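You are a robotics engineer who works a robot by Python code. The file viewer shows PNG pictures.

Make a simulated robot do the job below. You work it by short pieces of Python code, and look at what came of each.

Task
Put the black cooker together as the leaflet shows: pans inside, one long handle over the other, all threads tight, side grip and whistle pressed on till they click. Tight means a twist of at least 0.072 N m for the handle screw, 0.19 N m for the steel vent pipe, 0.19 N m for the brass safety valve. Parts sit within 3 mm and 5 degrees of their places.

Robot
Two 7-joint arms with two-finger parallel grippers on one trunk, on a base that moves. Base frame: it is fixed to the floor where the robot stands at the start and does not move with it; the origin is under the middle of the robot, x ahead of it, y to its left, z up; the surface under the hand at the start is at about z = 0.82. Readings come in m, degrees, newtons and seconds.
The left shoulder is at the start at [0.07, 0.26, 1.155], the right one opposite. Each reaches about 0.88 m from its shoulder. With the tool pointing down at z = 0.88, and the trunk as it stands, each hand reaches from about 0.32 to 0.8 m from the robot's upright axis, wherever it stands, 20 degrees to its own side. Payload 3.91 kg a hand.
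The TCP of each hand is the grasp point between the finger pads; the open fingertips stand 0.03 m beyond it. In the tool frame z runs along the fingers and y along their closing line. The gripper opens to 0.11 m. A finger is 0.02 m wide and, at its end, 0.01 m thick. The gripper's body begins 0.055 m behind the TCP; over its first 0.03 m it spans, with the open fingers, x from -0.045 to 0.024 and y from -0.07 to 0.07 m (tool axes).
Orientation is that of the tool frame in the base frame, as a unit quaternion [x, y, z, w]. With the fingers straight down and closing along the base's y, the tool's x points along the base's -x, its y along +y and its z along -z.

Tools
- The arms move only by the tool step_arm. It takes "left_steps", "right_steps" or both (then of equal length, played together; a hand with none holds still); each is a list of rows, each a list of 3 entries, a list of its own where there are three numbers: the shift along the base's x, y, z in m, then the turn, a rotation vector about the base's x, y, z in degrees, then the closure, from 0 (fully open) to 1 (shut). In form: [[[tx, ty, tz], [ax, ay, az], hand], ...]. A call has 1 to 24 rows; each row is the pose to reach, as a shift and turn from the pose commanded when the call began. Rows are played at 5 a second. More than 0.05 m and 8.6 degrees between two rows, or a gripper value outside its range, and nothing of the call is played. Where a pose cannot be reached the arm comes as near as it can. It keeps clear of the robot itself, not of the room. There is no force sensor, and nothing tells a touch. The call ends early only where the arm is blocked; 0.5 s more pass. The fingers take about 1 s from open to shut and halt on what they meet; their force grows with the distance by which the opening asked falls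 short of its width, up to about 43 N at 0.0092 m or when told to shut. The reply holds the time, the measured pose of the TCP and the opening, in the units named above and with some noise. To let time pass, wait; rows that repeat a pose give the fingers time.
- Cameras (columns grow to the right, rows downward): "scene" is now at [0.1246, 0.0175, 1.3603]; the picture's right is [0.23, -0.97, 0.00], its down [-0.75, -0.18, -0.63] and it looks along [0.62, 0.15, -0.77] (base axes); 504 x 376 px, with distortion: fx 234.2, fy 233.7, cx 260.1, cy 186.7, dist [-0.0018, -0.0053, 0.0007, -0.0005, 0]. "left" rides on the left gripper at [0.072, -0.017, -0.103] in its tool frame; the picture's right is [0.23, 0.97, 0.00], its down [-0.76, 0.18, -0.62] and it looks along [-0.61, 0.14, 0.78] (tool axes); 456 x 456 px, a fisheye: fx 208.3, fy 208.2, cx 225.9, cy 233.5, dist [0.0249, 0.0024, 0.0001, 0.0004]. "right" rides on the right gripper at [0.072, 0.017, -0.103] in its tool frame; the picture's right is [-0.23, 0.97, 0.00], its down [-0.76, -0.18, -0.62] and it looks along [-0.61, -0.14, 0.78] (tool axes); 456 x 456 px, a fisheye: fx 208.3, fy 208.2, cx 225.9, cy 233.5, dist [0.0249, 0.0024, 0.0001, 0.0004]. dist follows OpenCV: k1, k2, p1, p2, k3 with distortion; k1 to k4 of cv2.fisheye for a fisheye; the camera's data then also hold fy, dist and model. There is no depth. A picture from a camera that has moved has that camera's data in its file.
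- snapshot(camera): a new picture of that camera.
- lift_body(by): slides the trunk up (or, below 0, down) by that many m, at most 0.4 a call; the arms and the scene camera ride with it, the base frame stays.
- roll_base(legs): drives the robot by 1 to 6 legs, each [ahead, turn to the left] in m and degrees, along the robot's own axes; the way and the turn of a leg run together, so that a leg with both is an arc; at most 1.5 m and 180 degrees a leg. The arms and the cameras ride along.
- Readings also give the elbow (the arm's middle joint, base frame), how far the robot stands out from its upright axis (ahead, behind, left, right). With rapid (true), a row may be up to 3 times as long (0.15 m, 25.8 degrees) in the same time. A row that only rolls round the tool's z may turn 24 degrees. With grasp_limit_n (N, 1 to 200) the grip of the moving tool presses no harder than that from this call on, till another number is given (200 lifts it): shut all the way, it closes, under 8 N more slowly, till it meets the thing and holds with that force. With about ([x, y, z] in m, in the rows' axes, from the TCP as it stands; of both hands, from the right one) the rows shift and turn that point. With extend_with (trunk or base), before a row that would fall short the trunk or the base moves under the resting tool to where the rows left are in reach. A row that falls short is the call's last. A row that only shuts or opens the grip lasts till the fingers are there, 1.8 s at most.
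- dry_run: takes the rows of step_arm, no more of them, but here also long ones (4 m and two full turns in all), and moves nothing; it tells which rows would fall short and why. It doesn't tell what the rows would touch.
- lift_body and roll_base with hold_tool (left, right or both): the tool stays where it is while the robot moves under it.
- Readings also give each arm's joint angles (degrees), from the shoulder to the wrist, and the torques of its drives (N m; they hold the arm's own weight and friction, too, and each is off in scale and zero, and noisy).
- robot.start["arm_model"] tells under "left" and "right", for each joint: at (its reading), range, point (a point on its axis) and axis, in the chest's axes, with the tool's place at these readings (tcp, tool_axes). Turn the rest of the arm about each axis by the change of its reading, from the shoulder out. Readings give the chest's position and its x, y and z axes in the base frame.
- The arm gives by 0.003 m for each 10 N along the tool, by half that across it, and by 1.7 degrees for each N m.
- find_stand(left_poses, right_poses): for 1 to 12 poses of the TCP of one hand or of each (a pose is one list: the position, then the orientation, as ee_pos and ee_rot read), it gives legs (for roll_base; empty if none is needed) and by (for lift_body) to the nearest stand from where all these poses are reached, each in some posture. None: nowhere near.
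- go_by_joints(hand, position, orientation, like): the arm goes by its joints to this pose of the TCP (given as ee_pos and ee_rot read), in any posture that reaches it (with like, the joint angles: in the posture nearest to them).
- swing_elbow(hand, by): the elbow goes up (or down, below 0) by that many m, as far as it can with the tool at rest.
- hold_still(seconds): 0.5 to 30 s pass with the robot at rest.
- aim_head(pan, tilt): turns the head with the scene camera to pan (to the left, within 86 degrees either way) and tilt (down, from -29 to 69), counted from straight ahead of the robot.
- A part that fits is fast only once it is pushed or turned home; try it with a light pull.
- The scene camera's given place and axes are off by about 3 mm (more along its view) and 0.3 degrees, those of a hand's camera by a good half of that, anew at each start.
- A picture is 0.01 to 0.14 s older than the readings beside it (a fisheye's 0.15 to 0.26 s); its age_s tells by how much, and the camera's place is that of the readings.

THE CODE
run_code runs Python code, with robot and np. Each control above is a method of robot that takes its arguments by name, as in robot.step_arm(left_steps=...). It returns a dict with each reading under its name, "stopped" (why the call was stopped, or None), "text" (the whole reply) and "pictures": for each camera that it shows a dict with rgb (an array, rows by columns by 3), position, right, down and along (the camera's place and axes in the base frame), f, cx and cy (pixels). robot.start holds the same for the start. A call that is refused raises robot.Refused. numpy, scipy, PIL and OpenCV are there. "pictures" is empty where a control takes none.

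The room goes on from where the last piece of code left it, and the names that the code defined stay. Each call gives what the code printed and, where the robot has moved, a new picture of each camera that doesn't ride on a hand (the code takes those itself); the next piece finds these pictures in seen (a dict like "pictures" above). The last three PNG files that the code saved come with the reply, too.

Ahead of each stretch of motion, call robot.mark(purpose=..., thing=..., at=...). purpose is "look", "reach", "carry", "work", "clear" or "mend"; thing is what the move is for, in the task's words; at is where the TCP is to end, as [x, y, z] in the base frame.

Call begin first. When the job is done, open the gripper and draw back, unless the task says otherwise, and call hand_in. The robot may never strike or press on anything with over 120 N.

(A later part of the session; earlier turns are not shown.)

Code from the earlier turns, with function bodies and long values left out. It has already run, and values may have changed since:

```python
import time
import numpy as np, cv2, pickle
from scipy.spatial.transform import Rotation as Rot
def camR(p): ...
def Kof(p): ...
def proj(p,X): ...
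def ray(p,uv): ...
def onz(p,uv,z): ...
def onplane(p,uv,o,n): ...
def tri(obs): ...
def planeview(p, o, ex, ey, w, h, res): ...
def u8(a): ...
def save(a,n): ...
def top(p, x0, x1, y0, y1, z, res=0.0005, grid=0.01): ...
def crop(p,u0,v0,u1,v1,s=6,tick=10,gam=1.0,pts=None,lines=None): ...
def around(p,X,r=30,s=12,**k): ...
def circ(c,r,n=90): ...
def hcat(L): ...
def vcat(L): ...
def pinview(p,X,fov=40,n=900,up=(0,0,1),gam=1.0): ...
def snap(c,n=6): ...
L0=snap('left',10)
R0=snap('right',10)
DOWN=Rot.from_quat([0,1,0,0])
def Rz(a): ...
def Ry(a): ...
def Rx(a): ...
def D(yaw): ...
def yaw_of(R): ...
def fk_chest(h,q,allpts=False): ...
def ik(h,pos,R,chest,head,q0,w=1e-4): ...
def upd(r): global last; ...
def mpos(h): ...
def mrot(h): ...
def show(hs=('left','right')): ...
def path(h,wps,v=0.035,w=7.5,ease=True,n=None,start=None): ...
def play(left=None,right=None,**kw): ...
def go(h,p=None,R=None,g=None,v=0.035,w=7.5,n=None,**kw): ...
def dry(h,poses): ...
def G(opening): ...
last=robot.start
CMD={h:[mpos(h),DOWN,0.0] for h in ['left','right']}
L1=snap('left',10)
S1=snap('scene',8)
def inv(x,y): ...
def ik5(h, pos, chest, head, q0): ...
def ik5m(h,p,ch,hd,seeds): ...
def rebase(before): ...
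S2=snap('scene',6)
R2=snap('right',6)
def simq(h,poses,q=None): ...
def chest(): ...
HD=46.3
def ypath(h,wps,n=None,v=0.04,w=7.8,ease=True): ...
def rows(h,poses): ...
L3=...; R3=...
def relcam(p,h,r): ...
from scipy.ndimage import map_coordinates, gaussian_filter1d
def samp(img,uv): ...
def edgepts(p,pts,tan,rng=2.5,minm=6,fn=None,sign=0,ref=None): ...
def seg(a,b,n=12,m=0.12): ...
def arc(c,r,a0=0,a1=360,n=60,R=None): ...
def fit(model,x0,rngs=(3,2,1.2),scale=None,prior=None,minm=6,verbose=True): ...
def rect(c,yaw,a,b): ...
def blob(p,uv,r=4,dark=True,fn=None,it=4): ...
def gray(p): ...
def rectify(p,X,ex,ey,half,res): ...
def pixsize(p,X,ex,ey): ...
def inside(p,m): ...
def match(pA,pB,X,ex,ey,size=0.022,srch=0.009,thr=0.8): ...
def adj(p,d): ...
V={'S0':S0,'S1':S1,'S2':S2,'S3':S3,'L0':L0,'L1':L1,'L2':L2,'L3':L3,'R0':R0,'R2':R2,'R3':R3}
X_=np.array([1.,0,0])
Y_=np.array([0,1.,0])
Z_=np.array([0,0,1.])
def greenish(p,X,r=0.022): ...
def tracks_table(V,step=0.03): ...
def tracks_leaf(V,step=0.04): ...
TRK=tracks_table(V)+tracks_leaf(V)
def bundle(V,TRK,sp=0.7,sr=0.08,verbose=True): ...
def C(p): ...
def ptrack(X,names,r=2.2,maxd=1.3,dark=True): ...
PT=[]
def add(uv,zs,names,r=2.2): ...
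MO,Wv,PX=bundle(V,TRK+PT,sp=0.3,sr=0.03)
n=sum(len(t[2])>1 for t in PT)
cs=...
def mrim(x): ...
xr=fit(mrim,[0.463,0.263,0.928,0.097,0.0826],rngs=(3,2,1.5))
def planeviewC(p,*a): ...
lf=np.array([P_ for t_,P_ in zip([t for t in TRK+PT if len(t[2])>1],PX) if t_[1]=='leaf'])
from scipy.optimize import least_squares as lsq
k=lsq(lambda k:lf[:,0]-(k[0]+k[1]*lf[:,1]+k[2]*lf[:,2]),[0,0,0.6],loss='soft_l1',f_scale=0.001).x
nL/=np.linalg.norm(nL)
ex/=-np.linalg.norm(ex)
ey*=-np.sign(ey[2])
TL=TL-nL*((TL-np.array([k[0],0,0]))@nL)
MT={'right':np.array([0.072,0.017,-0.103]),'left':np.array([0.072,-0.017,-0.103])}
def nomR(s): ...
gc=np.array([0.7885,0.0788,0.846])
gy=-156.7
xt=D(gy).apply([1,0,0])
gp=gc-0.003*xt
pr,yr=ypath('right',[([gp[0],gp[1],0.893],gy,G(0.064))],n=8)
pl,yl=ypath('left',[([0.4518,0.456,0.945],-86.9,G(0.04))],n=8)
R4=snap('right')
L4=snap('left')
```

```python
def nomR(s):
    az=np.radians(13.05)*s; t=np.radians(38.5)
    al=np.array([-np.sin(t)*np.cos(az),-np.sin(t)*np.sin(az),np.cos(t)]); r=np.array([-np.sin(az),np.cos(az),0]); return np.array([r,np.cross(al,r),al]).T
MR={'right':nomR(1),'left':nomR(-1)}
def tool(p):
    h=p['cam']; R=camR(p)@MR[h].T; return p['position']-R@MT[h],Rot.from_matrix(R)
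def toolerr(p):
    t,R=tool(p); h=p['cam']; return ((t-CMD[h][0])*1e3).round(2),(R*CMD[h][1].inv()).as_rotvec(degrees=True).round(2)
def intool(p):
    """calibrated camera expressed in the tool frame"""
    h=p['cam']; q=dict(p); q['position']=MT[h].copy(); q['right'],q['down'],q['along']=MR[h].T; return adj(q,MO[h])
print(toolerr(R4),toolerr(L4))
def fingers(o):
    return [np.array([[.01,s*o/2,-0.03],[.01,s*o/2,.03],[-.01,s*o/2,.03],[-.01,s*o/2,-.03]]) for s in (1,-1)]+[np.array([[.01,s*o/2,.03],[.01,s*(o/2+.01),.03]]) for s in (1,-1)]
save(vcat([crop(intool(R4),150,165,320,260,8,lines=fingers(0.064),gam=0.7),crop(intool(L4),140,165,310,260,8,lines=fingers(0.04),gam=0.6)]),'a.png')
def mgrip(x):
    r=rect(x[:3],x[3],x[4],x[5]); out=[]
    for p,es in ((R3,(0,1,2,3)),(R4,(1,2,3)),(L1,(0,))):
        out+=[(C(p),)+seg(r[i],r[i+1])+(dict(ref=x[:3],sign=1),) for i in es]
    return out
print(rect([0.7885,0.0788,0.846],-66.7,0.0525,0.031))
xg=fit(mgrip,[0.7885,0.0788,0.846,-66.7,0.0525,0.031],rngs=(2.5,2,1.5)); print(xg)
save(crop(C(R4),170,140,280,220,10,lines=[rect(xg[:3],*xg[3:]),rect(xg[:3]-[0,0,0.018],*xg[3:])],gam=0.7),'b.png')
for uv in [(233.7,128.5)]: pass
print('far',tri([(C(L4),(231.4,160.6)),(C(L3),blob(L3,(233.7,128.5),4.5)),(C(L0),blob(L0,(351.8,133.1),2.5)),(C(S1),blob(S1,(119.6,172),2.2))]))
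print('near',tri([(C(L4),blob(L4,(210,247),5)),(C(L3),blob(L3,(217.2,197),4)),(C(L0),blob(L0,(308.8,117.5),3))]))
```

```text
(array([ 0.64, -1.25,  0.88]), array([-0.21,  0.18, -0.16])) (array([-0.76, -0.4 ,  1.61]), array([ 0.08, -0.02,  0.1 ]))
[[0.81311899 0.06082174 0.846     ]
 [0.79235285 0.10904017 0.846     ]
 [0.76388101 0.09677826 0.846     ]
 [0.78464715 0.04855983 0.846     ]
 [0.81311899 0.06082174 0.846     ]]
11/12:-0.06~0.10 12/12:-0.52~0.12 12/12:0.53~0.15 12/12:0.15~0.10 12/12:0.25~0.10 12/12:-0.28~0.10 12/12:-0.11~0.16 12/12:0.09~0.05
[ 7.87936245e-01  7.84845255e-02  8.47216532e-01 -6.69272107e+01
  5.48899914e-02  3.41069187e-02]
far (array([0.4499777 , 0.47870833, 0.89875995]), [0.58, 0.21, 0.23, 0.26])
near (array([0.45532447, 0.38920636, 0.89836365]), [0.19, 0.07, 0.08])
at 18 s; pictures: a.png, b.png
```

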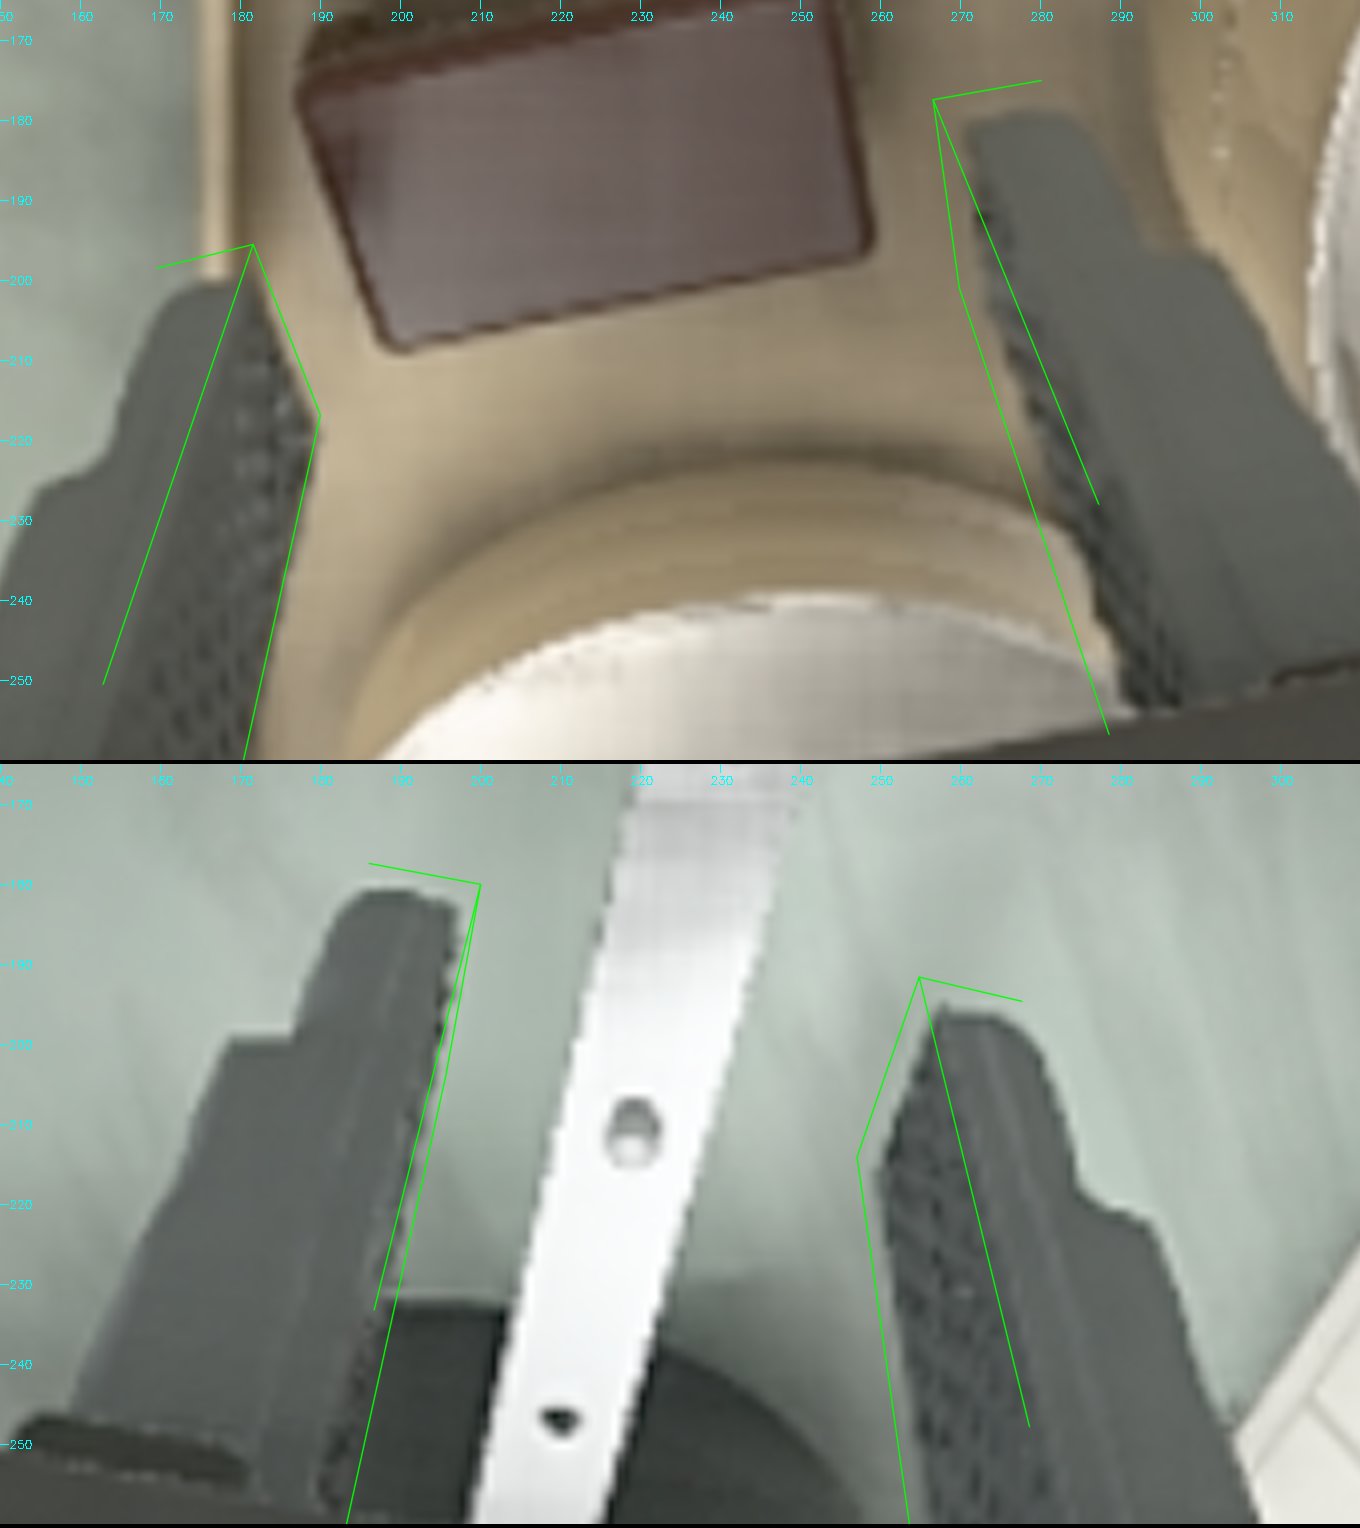

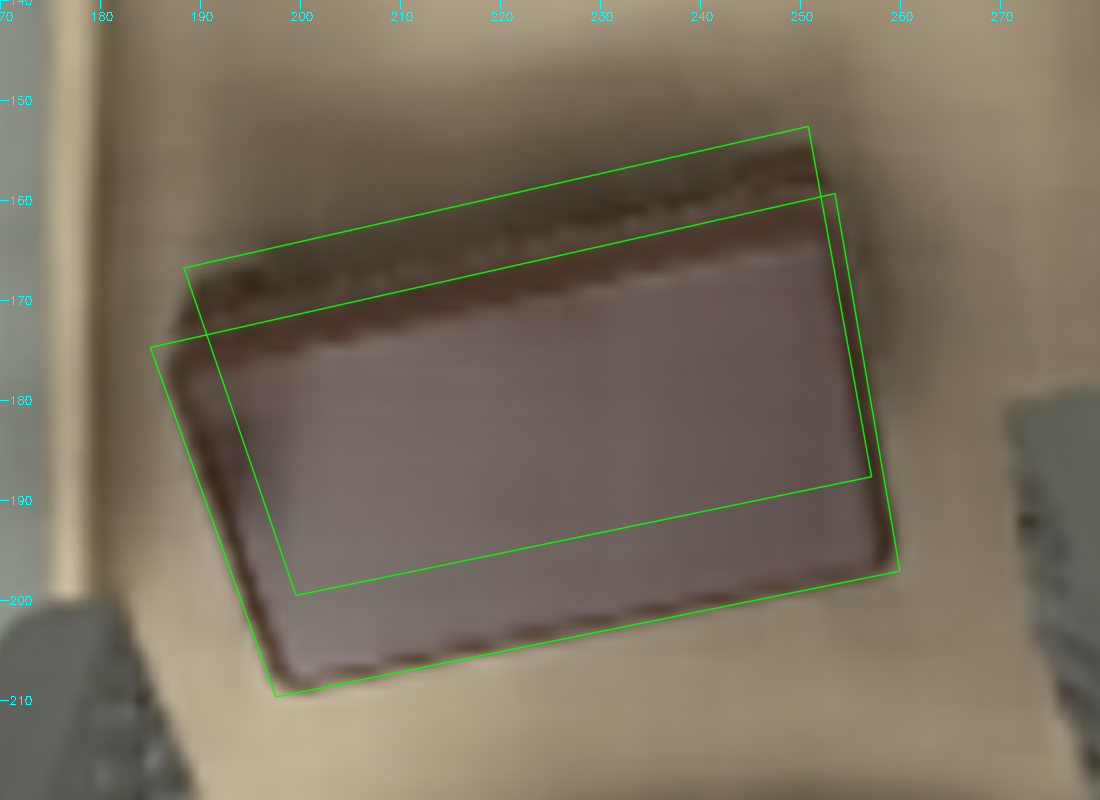

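```python
gc=np.array([0.7879,0.0785,0.846]); gy=-156.9
gp=gc-0.003*xt-np.array([0.0005,-0.0007,0])
def P3(p,z): return np.array([p[0],p[1],z])
pr=[(P3(gp,z),D(gy),G(o)) for z,o in [(0.886,0.061),(0.877,0.060),(0.870,0.059),(0.866,0.056),(0.863,0.054),(0.863,0.05),(0.863,0.04),(0.863,0.04),(0.863,0.04)]]
lp=np.array([0.4517+0.0006,0.456,0])
pl=[(P3(lp,z),D(-86.7),G(o)) for z,o in [(0.938,0.036),(0.927,0.032),(0.918,0.027),(0.913,0.022),(0.912,0.017),(0.912,0.013),(0.912,0.008),(0.912,0.006),(0.912,0.006)]]
play(left=pl,right=pr); YAW={'right':gy,'left':-86.7}; show()
R5=snap('right');L5=snap('left'); print(toolerr(R5),toolerr(L5))
save(hcat([crop(R5,150,140,320,280,5,gam=0.7),crop(L5,150,130,300,280,4.5)]),'a.png')
```

```text
left pos [0.4532 0.4559 0.9137] err(mm) [ 0.9 -0.1  1.7] rerr [ 0.17 -0.32 -0.22] yaw -86.9 open 0.0158
   q [84.7, -7.4, -128.6, 62.7, -53.3, 11.2, 32.8] tq [24.97, 0.19, 5.21, -1.38, 0.05, -0.08, 0.07]
right pos [0.7851 0.0776 0.8642] err(mm) [ 0.5 -0.4  1.2] rerr [-0.09 -0.14  0.22] yaw -156.7 open 0.0552
   q [76.6, 46.5, -121.1, 70.2, -48.6, 3.8, -39.1] tq [19.57, 3.72, 4.75, -1.72, 0.24, 0.07, 0.24]
   t 20.3 stopped None chest [0.0847, 0.0352, 1.3617] base [0.0865, 0.034, 46.4]
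(array([ 0.83, -0.94,  0.4 ]), array([-0.18, -0.03,  0.08])) (array([ 0.01, -0.76,  2.94]), array([ 0.08, -0.13, -0.03]))
at 20 s; pictures: scene, a.png
```

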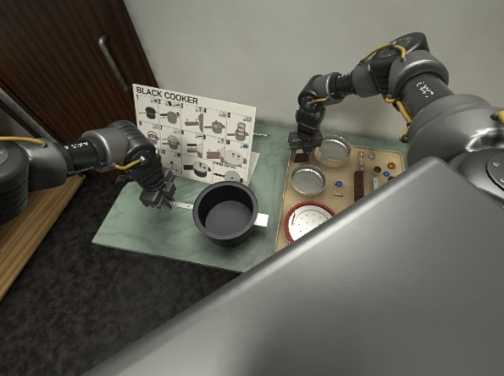

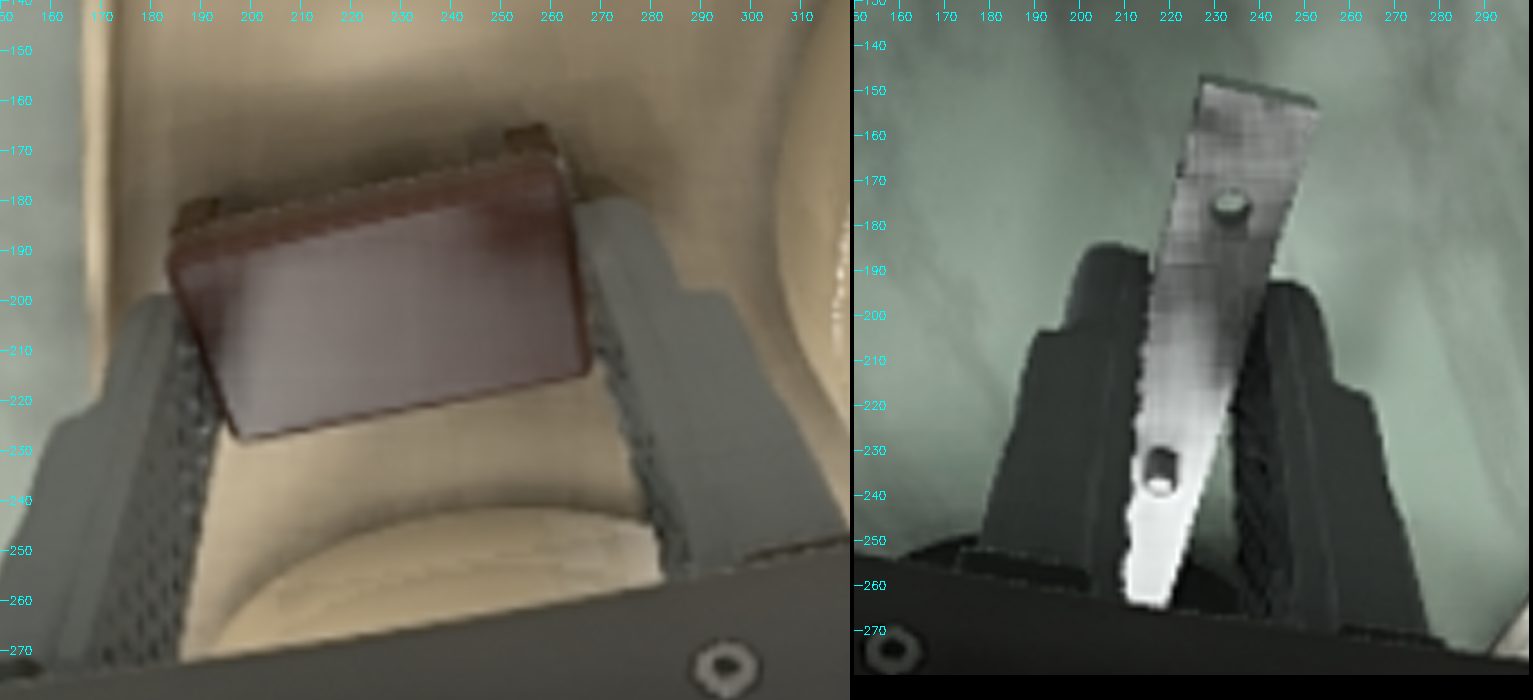

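```python
def smooth(poses,k=1):
    P=np.array([p[0] for p in poses]); 
    for _ in range(k): P[1:-1]=(P[:-2]+2*P[1:-1]+P[2:])/4
    return [(P[i],)+tuple(poses[i][1:]) for i in range(len(poses))]
pr,yr=ypath('right',[(P3(gp,0.93),gy,None),([0.66,0.07,0.985],-122,None),([0.485,0.105,0.975],-86.9,None)],v=0.035)
pr=smooth(pr); print(len(pr),dry('right',pr))
robot.mark(purpose='carry',thing='side grip',at=[0.47,0.143,0.92])
play(right=pr); YAW['right']=yr; show()
R6=snap('right');L6=snap('left',2); print(toolerr(R6),toolerr(L6))
save(crop(R6,100,40,360,280,5,gam=0.7),'a.png')
```

```text
13 every row is in reach
left pos [0.4533 0.4559 0.9137] err(mm) [ 1.  -0.1  1.7] rerr [ 0.17 -0.16 -0.22] yaw -86.9 open 0.0158
   q [85.1, -7.4, -128.4, 63.1, -53.5, 11.3, 32.9] tq [24.87, 0.31, 5.24, -1.46, 0.03, 0.04, -0.01]
right pos [0.4851 0.1047 0.9753] err(mm) [ 0.1 -0.3  0.3] rerr [-0.    0.16  0.14] yaw -86.8 open 0.0552
   q [89.0, 33.1, -123.8, 136.5, -65.2, -24.7, -39.0] tq [17.35, 0.83, 4.93, 1.99, 0.09, 0.25, 0.2]
   t 23.4 stopped None chest [0.0851, 0.0352, 1.3583] base [0.0865, 0.034, 46.3]
(array([-0.27, -1.65,  0.73]), array([-0.06,  0.25,  0.13])) (array([ 0.09, -0.69,  2.97]), array([ 0.12, -0.06, -0.02]))
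at 23 s; pictures: scene, a.png
```

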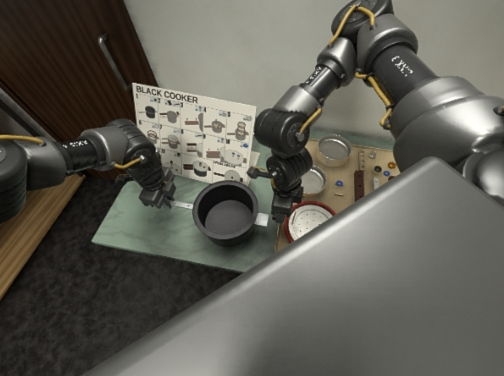

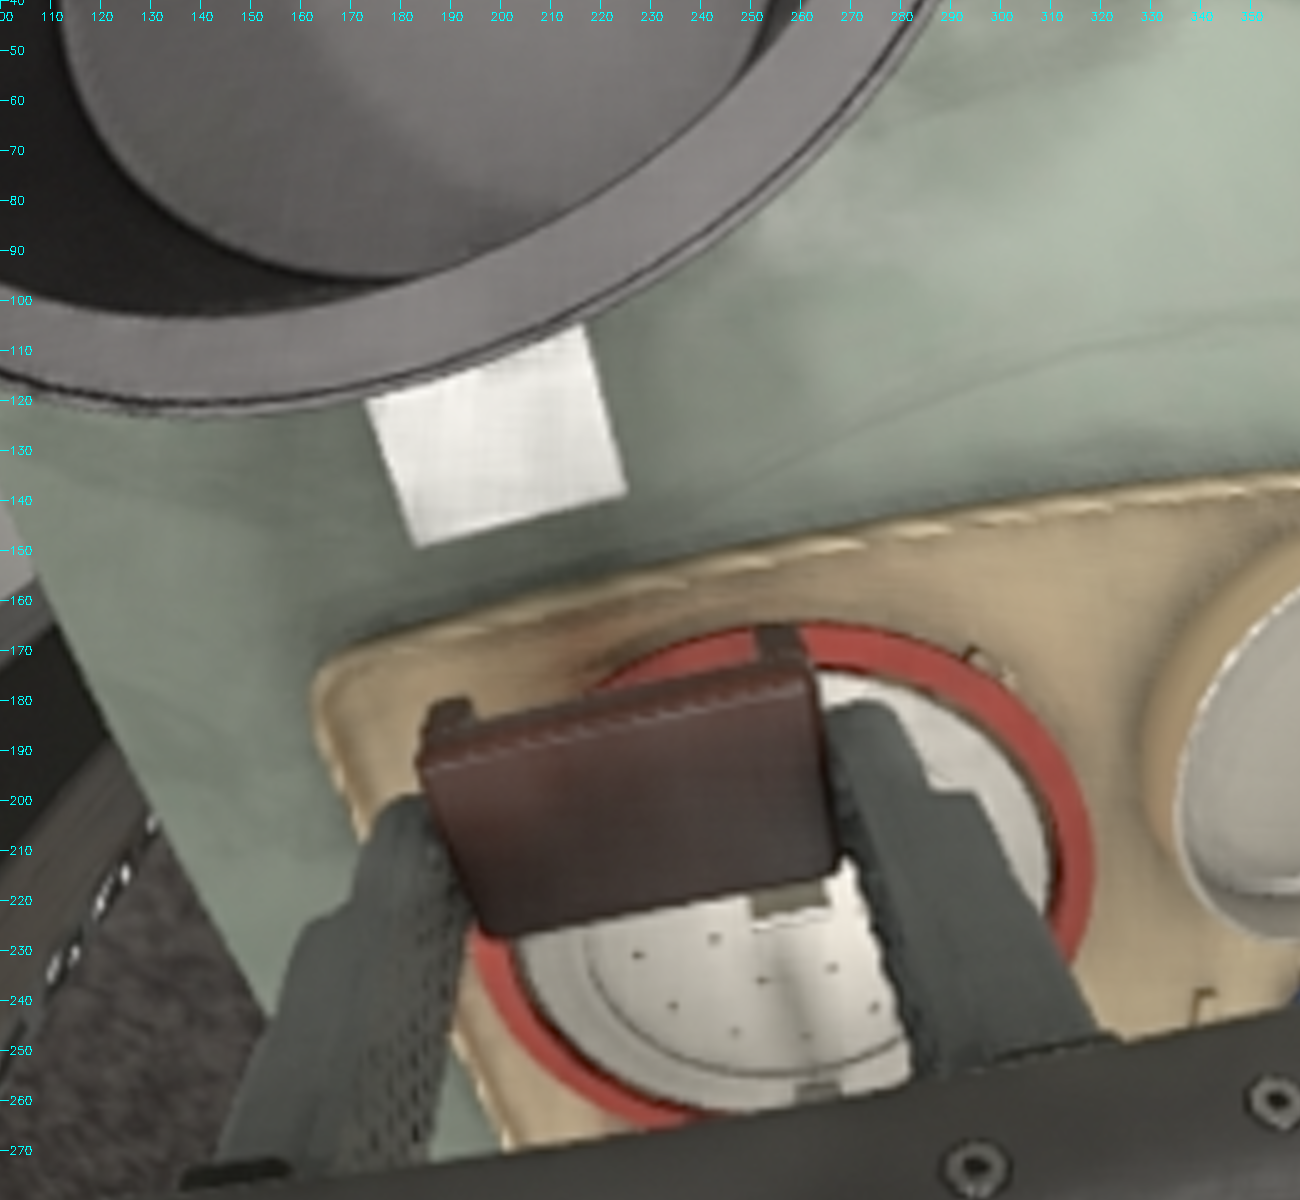

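```python
ZT=0.8234
def addviews(new):
    """match new views against existing table/leaflet tracks and create new table tracks"""
    global TRK
    V.update(new); Vc={k:C(V[k]) for k in V}
    for k in Vc: Vc[k]['gray']=gray(V[k])
    for X,tp,o in TRK:
        e1,e2=(X_,Y_) if tp=='table' else (ex,ey)
        Xc=X.copy()
        ref=min(o,key=lambda k:pixsize(Vc[k],X,e1,e2))
        Xc=onz(Vc[ref],o[ref],ZT) if tp=='table' else onplane(Vc[ref],o[ref],TL,nL)
        for k in new:
            if tp=='table' and not greenish(Vc[k],Xc): continue
            if tp=='leaf' and ((Vc[k]['position']-Xc)@(-nL)<0.05 or not inside(Vc[k],proj(Vc[k],Xc[None]))): continue
            m=match(Vc[ref],Vc[k],Xc,e1,e2,srch=0.005,thr=0.8 if tp=='table' else 0.85)
            if m is not None: o[k]=m
    have=[X for X,tp,o in TRK if tp=='table']
    for x in np.arange(0.34,0.95,0.03):
        for y in np.arange(-0.36,0.66,0.03):
            X=np.array([x,y,ZT])
            if min(np.linalg.norm(X[:2]-h[:2]) for h in have)<0.01: continue
            if not any(greenish(Vc[k],X,0.018) for k in new): continue
            vs=[k for k in V if greenish(Vc[k],X,0.018)]
            if len(vs)<2: continue
            vs.sort(key=lambda k:pixsize(Vc[k],X,X_,Y_)); o={vs[0]:proj(Vc[vs[0]],X)}
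            for k in vs[1:]:
                m=match(Vc[vs[0]],Vc[k],X,X_,Y_,size=0.018,srch=0.005)
                if m is not None: o[k]=m
            if len(o)>1: TRK.append((X,'table',o))
t=time.time(); addviews({'R4':R4,'R5':R5,'R6':R6,'L4':L4,'L5':L5}); print(time.time()-t)
def addpts(names):
    for X,_,o in PT:
        if X[1]>0.3: continue
        Xc=tri([(C(V[k]),o[k]) for k in o])[0]
        for k in names:
            q=proj(C(V[k]),Xc)
            if not inside(V[k],q[None]): continue
            rr=max(2.2,0.0038/pixsize(V[k],Xc,X_,Y_))
            try: b=blob(V[k],q,rr)
            except Exception: continue
            g=np.asarray(V[k]['rgb']).mean(2); c0=map_coordinates(g,[[b[1]],[b[0]]],order=1)[0]
            ring=map_coordinates(g,[b[1]+rr*np.sin(np.arange(12)*.5236),b[0]+rr*np.cos(np.arange(12)*.5236)],order=1)
            if np.linalg.norm(b-q)<1.5 and c0<0.85*ring.min(): o[k]=b
addpts(['R6'])
MO,Wv,PX=bundle(V,TRK+PT,sp=0.2,sr=0.02)
```

```text
3.4591426849365234
median px 0.05735347057500917 ztable 0.8231030816579307 0.4308773837887809
scene [ 1.13 -0.24 -0.36 -0.43  0.02 -0.15] +- [0.62 0.8  0.43 0.06 0.04 0.03]
left [ 0.69  1.47 -1.    0.1   0.11 -0.1 ] +- [0.29 0.38 0.26 0.04 0.04 0.03]
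right [-1.55  1.78 -4.34 -0.08  0.16  0.24] +- [0.33 0.46 0.39 0.05 0.04 0.03]
S0 78 [-0.02 -0.02  0.03 -0.   -0.   -0.  ]
S1 107 [-0.06 -0.03  0.03  0.   -0.01 -0.  ]
S2 79 [ 0.02  0.04 -0.02 -0.    0.   -0.  ]
S3 67 [ 0.06  0.01 -0.03  0.    0.01  0.  ]
L0 81 [ 0.1   0.11 -0.1  -0.    0.01 -0.01]
L1 51 [-0.06 -0.12 -0.01  0.01 -0.   -0.01]
L2 0 [0. 0. 0. 0. 0. 0.]
L3 57 [-0.16  0.11  0.66 -0.01 -0.03  0.02]
R0 39 [-0.11  0.01  0.05 -0.   -0.02  0.  ]
R2 74 [ 0.13  0.05 -0.03 -0.    0.03 -0.01]
R3 6 [ 0.1   0.14  0.18 -0.01  0.    0.  ]
R4 8 [-0.09 -0.27 -0.22  0.01 -0.01  0.  ]
R5 8 [-0.08  0.2   0.01 -0.01 -0.   -0.  ]
R6 10 [ 0.02 -0.11 -0.    0.01 -0.    0.01]
L4 38 [ 0.35  0.25 -0.8   0.    0.03  0.01]
L5 32 [-0.23 -0.34  0.25  0.01 -0.01 -0.01]
at 23 s; pictures: none, as the robot has not moved
```

```python
p=C(R6)
def mtab(x):
    r=rect([x[0],x[1],0.8985],x[2],0.05,x[3]) # a along radial (outward), centre 25 mm inside the tip
    return [(p,)+seg(r[3],r[0]),(p,)+seg(r[0],r[0]+(r[1]-r[0])*0.5),(p,)+seg(r[3],r[3]+(r[2]-r[3])*0.5)]
xt_=fit(mtab,[0.4698,0.1617,-86.7,0.04],rngs=(3,2,1.2)); print(xt_,rect([xt_[0],xt_[1],0.8985],xt_[2],0.05,xt_[3])[[0,3]])
def mrim(x): return [(p,)+arc([x[0],x[1],0.9328],x[2],215,330,40)]
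xr=fit(mrim,[0.4633,0.2644,0.082],prior=[1,1,0.0002]); print(xr)
q=intool(R6)
save(crop(q,175,155,280,235,13,gam=0.6),'a.png')
# grip in tool frame: top z, bottom z from the tray heights
t5,R5t=tool(R5); zt=t5[2]-0.8462; zb=t5[2]-0.8285; print(zt,zb)
for n,uv,z in [('rear L',(197.5,227.8),zt),('rear R',(267.5,214.5),zt),('legL out',(185.5,181.2),zb),('legL in',(194,179.3),zb),('legR in',(250.8,166),zb),('legR out',(259,164.3),zb)]:
    print(n,(onz(q,uv,z)*1e3).round(1))
```

```text
12/12:0.00~0.10 12/12:0.00~0.12 12/12:0.01~0.10
[ 4.68084005e-01  1.60692534e-01 -8.62895155e+01  3.89690473e-02] [[0.48914556 0.13700588 0.8985    ]
 [0.4502582  0.134484   0.8985    ]]
40/40:0.00~0.15
[0.46191739 0.2622812  0.08205773]
0.01720116092000956 0.0349011609200095
rear L [-13.1 -25.8  17.2]
rear R [-13.2  27.1  17.2]
legL out [ 18.5 -27.4  34.9]
legL in [ 18.4 -20.7  34.9]
legR in [19.  22.  34.9]
legR out [19.1 28.1 34.9]
at 23 s; pictures: a.png
```

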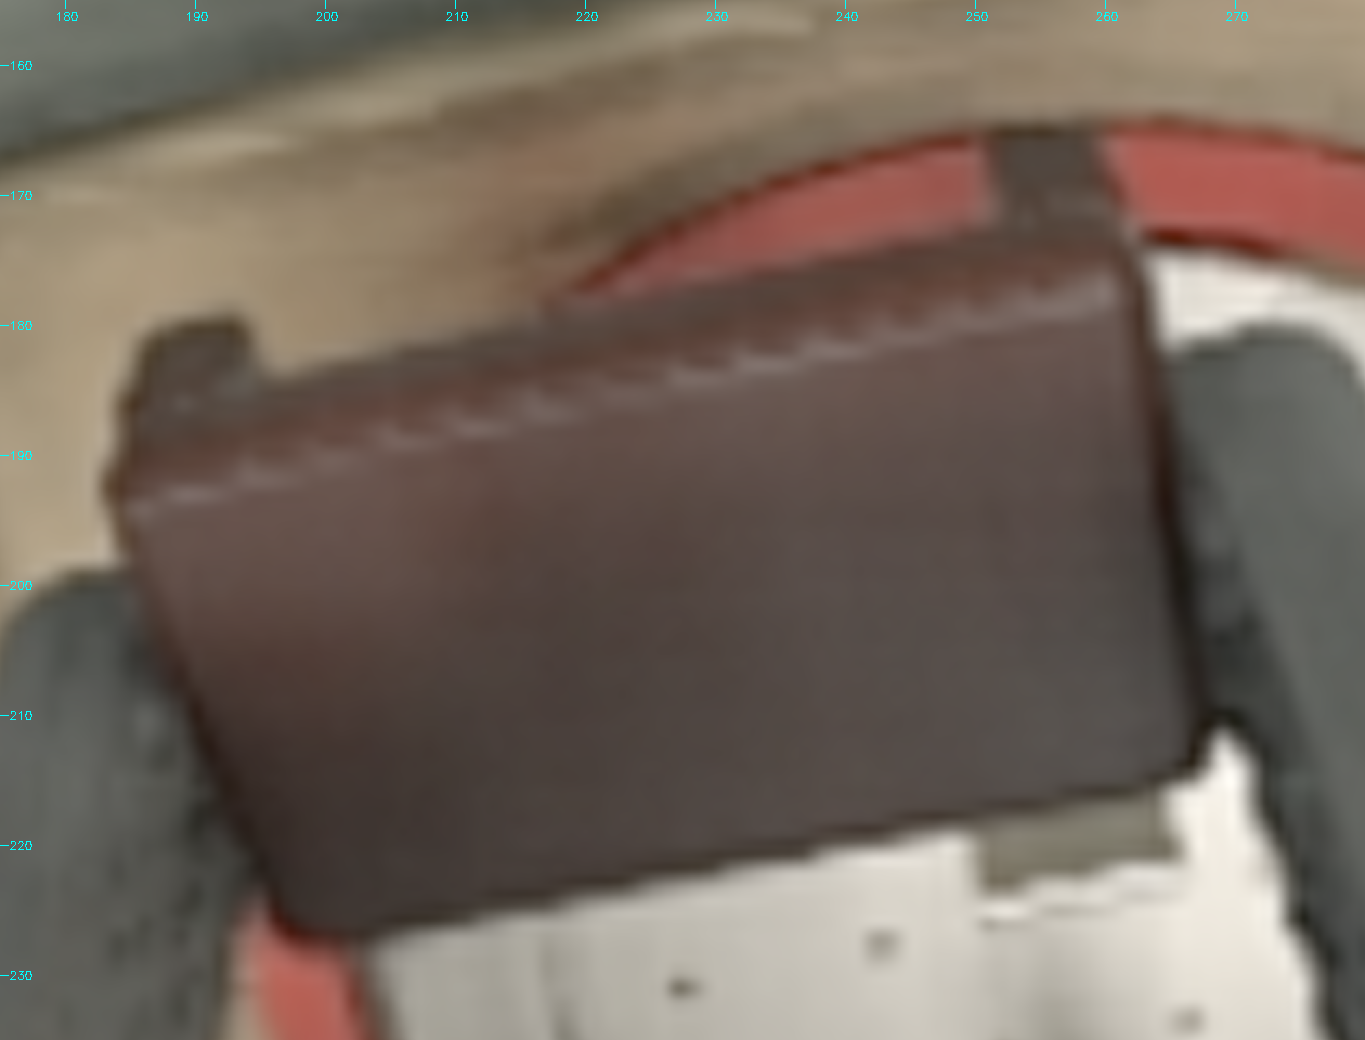

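```python
print('slot top',onplane(q,[(197,184.2),(220,178.3),(249,172.7)],[0.0187,0,0],X_)*1e3)
print('leg bottom',onplane(q,[(190,179.6),(255,164.9)],[0.0187,0,0],X_)*1e3,'top edge',onplane(q,[(200,191.2),(250,179.8)],[0.0182,0,0],X_)*1e3)
def servo(p,h,X_world,x_tool,Rw):
    """commanded TCP so that tool point x_tool lands on X_world (both measured in picture p), tool orientation Rw (in p's frame)"""
    t,R=tool(p); pos=np.array(X_world)-Rw.apply(x_tool)
    return CMD[h][0]+pos-t,(Rw*R.inv())*CMD[h][1]
tip=rect([xt_[0],xt_[1],0.8985],xt_[2],0.05,xt_[3])[[0,3]].mean(0)
pc,Rc=servo(R6,'right',tip,[-0.0044,0.0006,0],D(-86.6)); print(pc,yaw_of(Rc))
pr=path('right',[(P3(pc,0.968),D(-86.7),None)],n=5)
play(right=pr); YAW['right']=-86.7; show(['right'])
R7=snap('right'); print(toolerr(R7))
save(crop(R7,130,110,320,250,7,gam=0.7),'a.png')
```

```text
slot top [[ 18.7        -16.8747958   23.53741775]
 [ 18.7         -0.52764544  24.64537439]
 [ 18.7         19.5280643   23.91481189]]
leg bottom [[ 18.7        -23.82419246  35.44799307]
 [ 18.7         25.24874654  36.27177621]] top edge [[ 18.2        -13.64368118  12.20157984]
 [ 18.2         18.99710538  13.36721614]]
[0.46911492 0.1417517  0.89776617] -86.72817387855892
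right pos [0.4696 0.14   0.9675] err(mm) [ 0.5 -1.8 -0.5] rerr [-0.    0.16 -0.14] yaw -86.8 open 0.0552
   q [87.8, 26.7, -121.7, 131.7, -65.5, -22.6, -36.4] tq [18.0, 0.94, 5.06, 2.17, 0.24, 0.06, 0.26]
   t 24.8 stopped None chest [0.0853, 0.0351, 1.3583] base [0.0865, 0.034, 46.4]
(array([ 0.11, -0.28,  0.86]), array([-0.01,  0.2 , -0.23]))
at 25 s; pictures: scene, a.png
```

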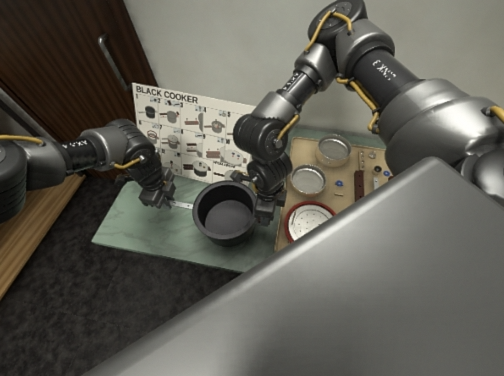

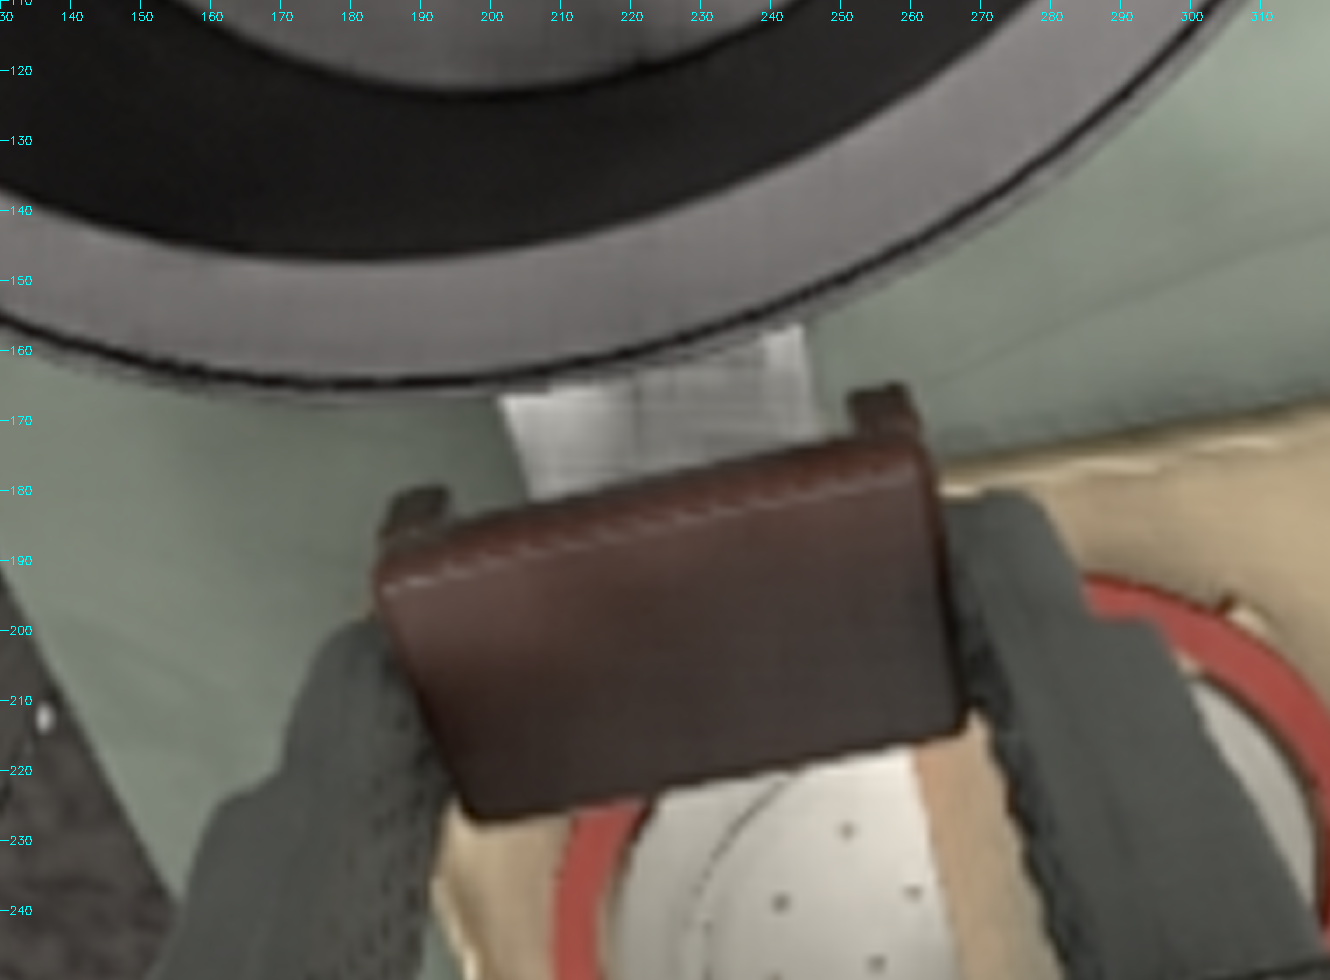

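```python
_snap=snap
def snap(c,n=6):
    p=_snap(c,n)
    if c!='scene': p['cmd']=(CMD[c][0].copy(),CMD[c][1]); p['read']=(mpos(c),mrot(c))
    return p
def at(p,pos,R):
    h=p['cam']; q=dict(p); q['position']=pos+R.apply(MT[h]); q['right'],q['down'],q['along']=(R.as_matrix()@MR[h]).T; return q
def Cc(p): return C(at(p,*p['cmd']))
R7['cmd']=(CMD['right'][0].copy(),CMD['right'][1]); R6['cmd']=(np.array([0.485,0.105,0.975]),D(-86.9))
for nm,F in (('given',C),('cmd',Cc)):
    for R_ in (R6,R7):
        p=F(R_)
        xr=fit(lambda x:[(p,)+arc([x[0],x[1],x[2]],0.082,200,345,60)],[0.4625,0.2635,0.9328],verbose=False)
        def mt(x):
            r=rect([x[0],0.1607,0.8985],-86.4,0.05,x[1]); a,b=(0.22,0.42)
            return [(p,)+seg(r[0]+(r[1]-r[0])*a,r[0]+(r[1]-r[0])*b,m=0),(p,)+seg(r[3]+(r[2]-r[3])*a,r[3]+(r[2]-r[3])*b,m=0)]
        print(nm,xr.round(4),fit(mt,[0.468,0.039],verbose=False).round(4))
```

```text
given [0.4619 0.2622 0.9329] [0.4681 0.0389]
given [0.4627 0.2641 0.9336] [0.4678 0.0389]
cmd [0.4628 0.264  0.9319] [0.469  0.0387]
cmd [0.4623 0.2644 0.9327] [0.468  0.0386]
at 25 s; pictures: none, as the robot has not moved
```

```python
def jac(h,q):
    p,R,pts,axs=fk_chest(h,np.array(q),True); Cz=Rz(HD).as_matrix()
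    return np.vstack([Cz@np.cross(axs,p-pts).T,Cz@axs.T])
def force(h,r1,r0):
    J=jac(h,r1[h+'_joint angles']); dt=np.array(r1[h+'_joint torques'])-np.array(r0[h+'_joint torques'])
    w=np.array([1,1,1,1,2,2,2.]); F=np.linalg.lstsq((J[:3].T)*w[:,None],dt*w,rcond=None)[0]
    return F.round(1)   # force the arm exerts
pg=np.array([0.4686,0.1416,0]); r0=last
pr=[(P3(pg,z),D(-86.5),CMD['right'][2]) for z in (0.962,0.951,0.941,0.935,0.931,0.928)]
play(right=pr); show(); print(force('right',last,r0)); r1=last
R8=snap('right'); print(toolerr(R8))
save(crop(R8,130,130,320,270,7,gam=0.7),'a.png')
```

```text
left pos [0.4533 0.456  0.9137] err(mm) [1.  0.  1.7] rerr [ 0.17 -0.16 -0.22] yaw -86.9 open 0.0158
   q [85.1, -7.3, -128.4, 63.1, -53.5, 11.3, 32.9] tq [24.98, -0.43, 5.2, -1.5, -0.27, -0.05, 0.17]
right pos [0.469  0.1399 0.9271] err(mm) [ 0.4 -1.7 -0.9] rerr [-0.    0.16 -0.26] yaw -86.8 open 0.0552
   q [81.9, 26.8, -122.6, 126.2, -63.3, -26.5, -42.0] tq [18.1, 0.89, 4.96, 2.59, 0.15, 0.07, 0.26]
   t 26.5 stopped None chest [0.0853, 0.035, 1.3583] base [0.0865, 0.034, 46.4]
[-0.1 -0.6  1.2]
(array([0.04, 0.16, 0.24]), array([-0.  ,  0.17, -0.3 ]))
at 26 s; pictures: scene, a.png
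```

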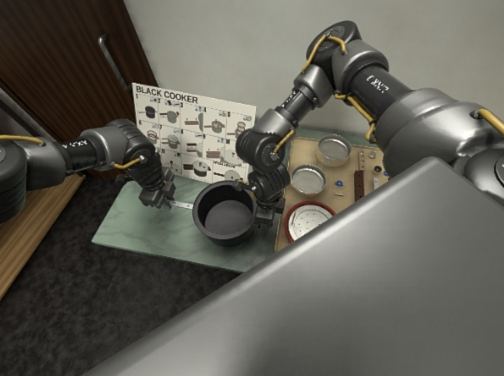

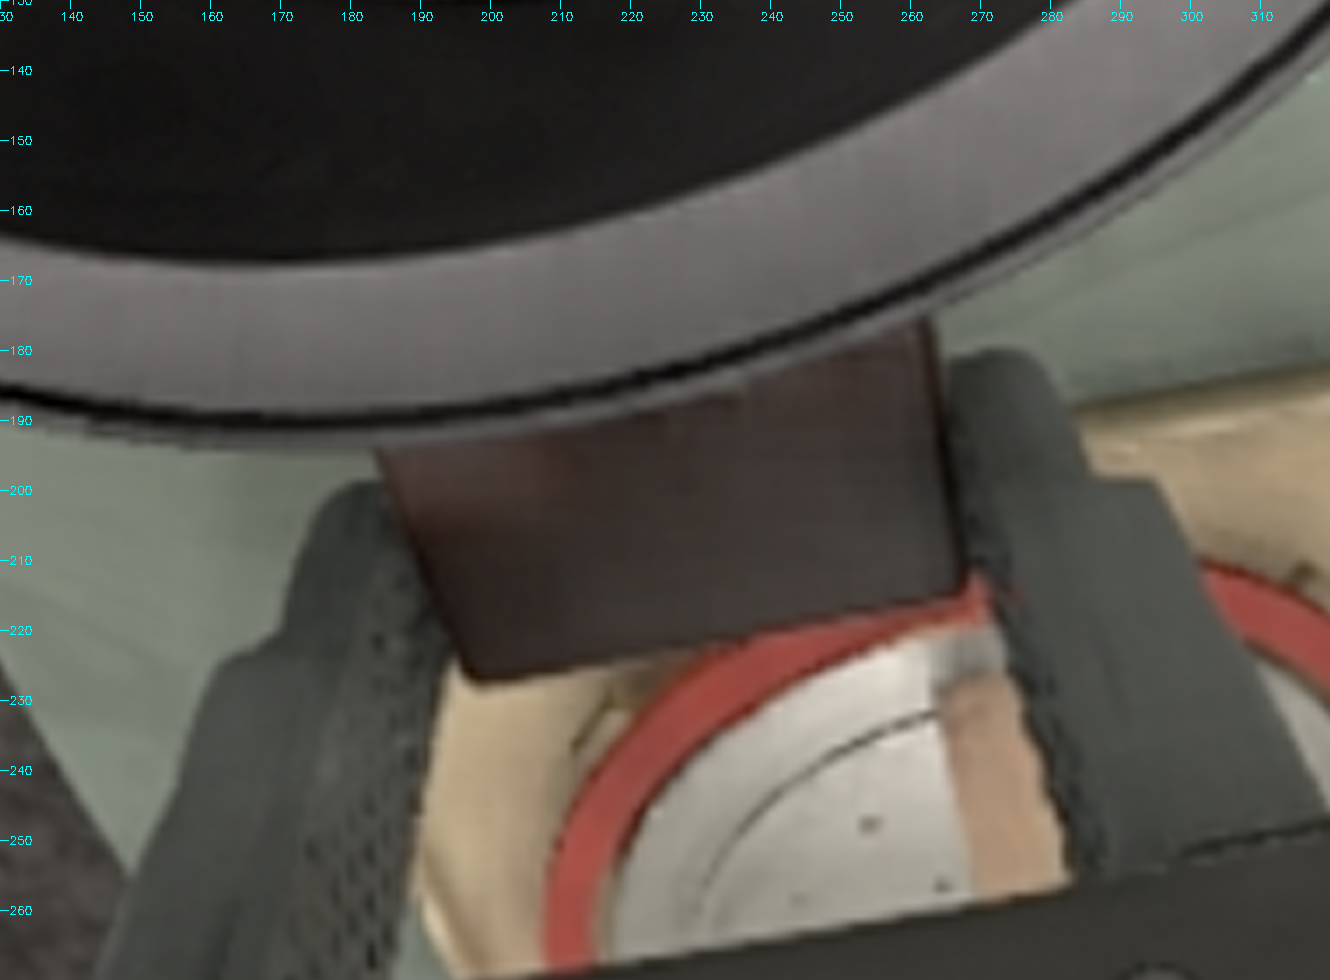

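```python
robot.mark(purpose='work',thing='side grip',at=[0.4686,0.142,0.92])
pg=np.array([0.4686,0.1421,0])
for z in (0.9235,0.9205,0.9175):
    play(right=[(P3(pg,z),D(-86.4),CMD['right'][2])]); F=force('right',last,r1)
    print(z,((mpos('right')-CMD['right'][0])*1e3).round(1),F,last['right_joint torques'],'L',mpos('left'),force('left',last,r1))
    if F[2]<-14: break
R9=snap('right'); print(toolerr(R9))
save(crop(R9,130,130,320,270,7,gam=0.7),'a.png')
```

```text
0.9235 [1.3 0.4 0.6] [-0.2 -2.5 -1.3] [17.02, 1.36, 3.74, 2.82, -0.13, 0.59, -0.06] L [0.4532 0.4559 0.9137] [ 0.3  0.9 -0.3]
0.9205 [1.3 1.3 4.2] [ -1.1  -3.5 -10.7] [13.53, 1.96, 2.33, 2.34, -0.12, 0.8, -0.01] L [0.4532 0.4559 0.9138] [-0.3  1.3 -1.5]
0.9175 [1.3 1.1 7.1] [ -2.3  -0.9 -18.9] [11.88, 0.77, 1.84, 1.14, 0.45, 0.67, 0.03] L [0.453  0.4558 0.9141] [-0.5  0.3 -1.3]
(array([0.67, 0.91, 6.91]), array([ 0.2 , -0.2 , -0.35]))
at 28 s; pictures: scene, a.png
```

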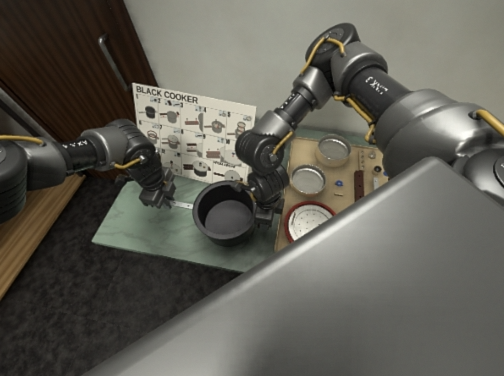

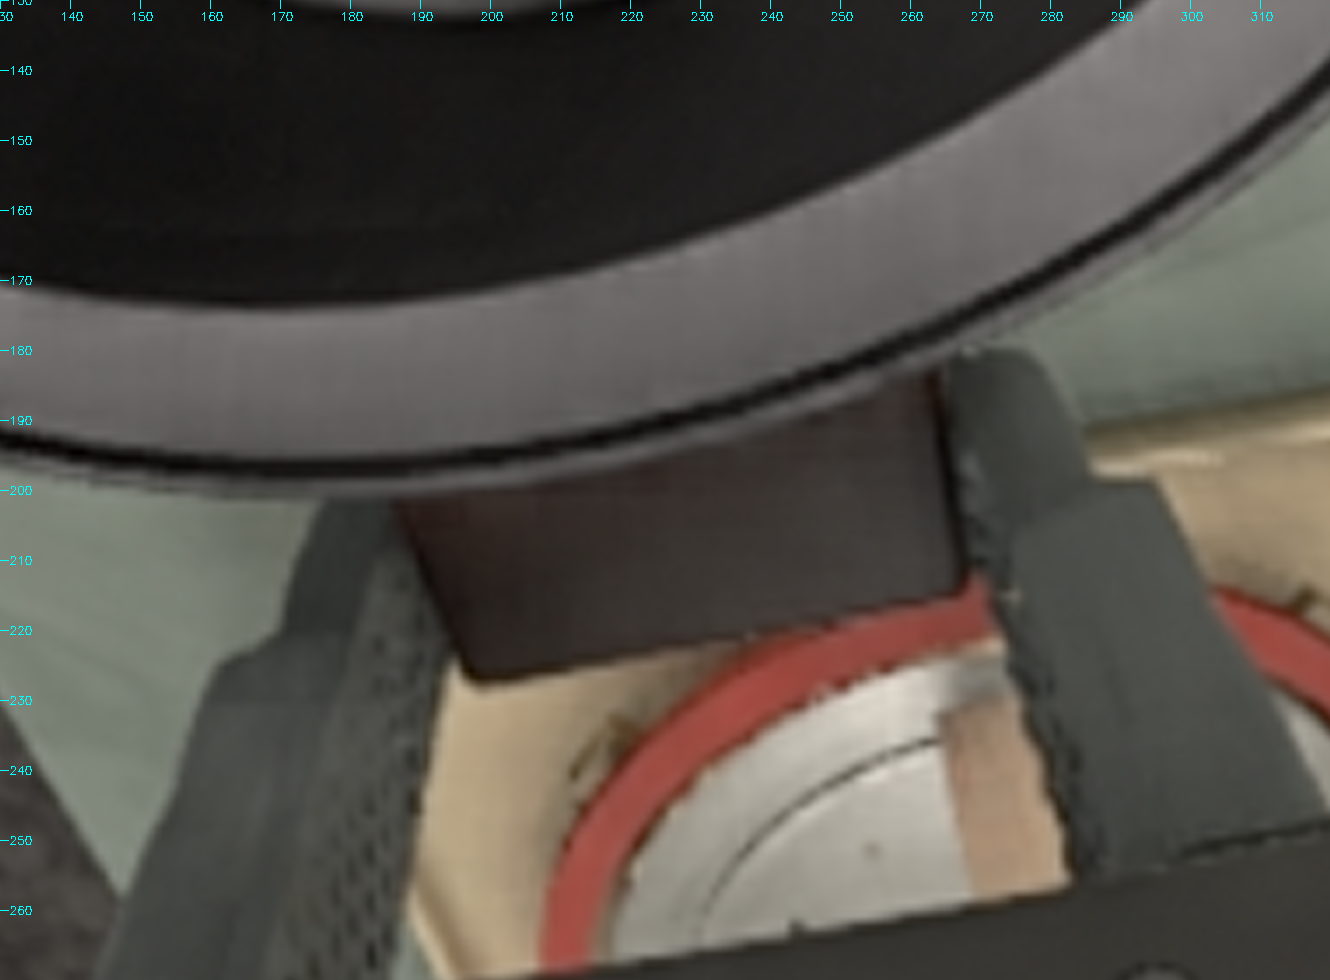

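```python
pg=np.array([0.469,0.1428,0])
for zs in ((0.9155,0.9135),(0.919,0.925,0.928)):
    play(right=[(P3(pg,z),D(-86.6),CMD['right'][2]) for z in zs]); F=force('right',last,r1)
    print(zs,mpos('right'),((mpos('right')-CMD['right'][0])*1e3).round(1),F,last['right_joint torques'],'L',mpos('left'),force('left',last,r1))
    p=snap('right',3); print(toolerr(p))
    if zs[0]==0.9155: Ra=p
R10=p
save(hcat([crop(Ra,150,150,300,250,5,gam=0.7),crop(R10,150,150,300,250,5,gam=0.7)]),'a.png')
```

```text
(0.9155, 0.9135) [0.4699 0.143  0.9245] [ 0.9  0.2 11. ] [ -1.1   0.9 -30.1] [9.54, 1.39, 0.62, -0.46, 0.61, 0.11, 0.22] L [0.4518 0.4531 0.9132] [-1.  -0.3 -2. ]
(array([-0.16, -0.88, 11.79]), array([ 0.28, -0.24, -0.  ]))
(0.919, 0.925, 0.928) [0.4699 0.1424 0.9259] [ 0.9 -0.4 -2.1] [ 0.4 -2.1  4.6] [18.6, 1.82, 5.4, 3.18, -0.23, 0.46, 0.23] L [0.4513 0.4536 0.9115] [0.3 3.3 1.3]
(array([ 0.62,  0.96, -1.2 ]), array([-0.33, -0.09, -0.19]))
at 30 s; pictures: scene, a.png
```

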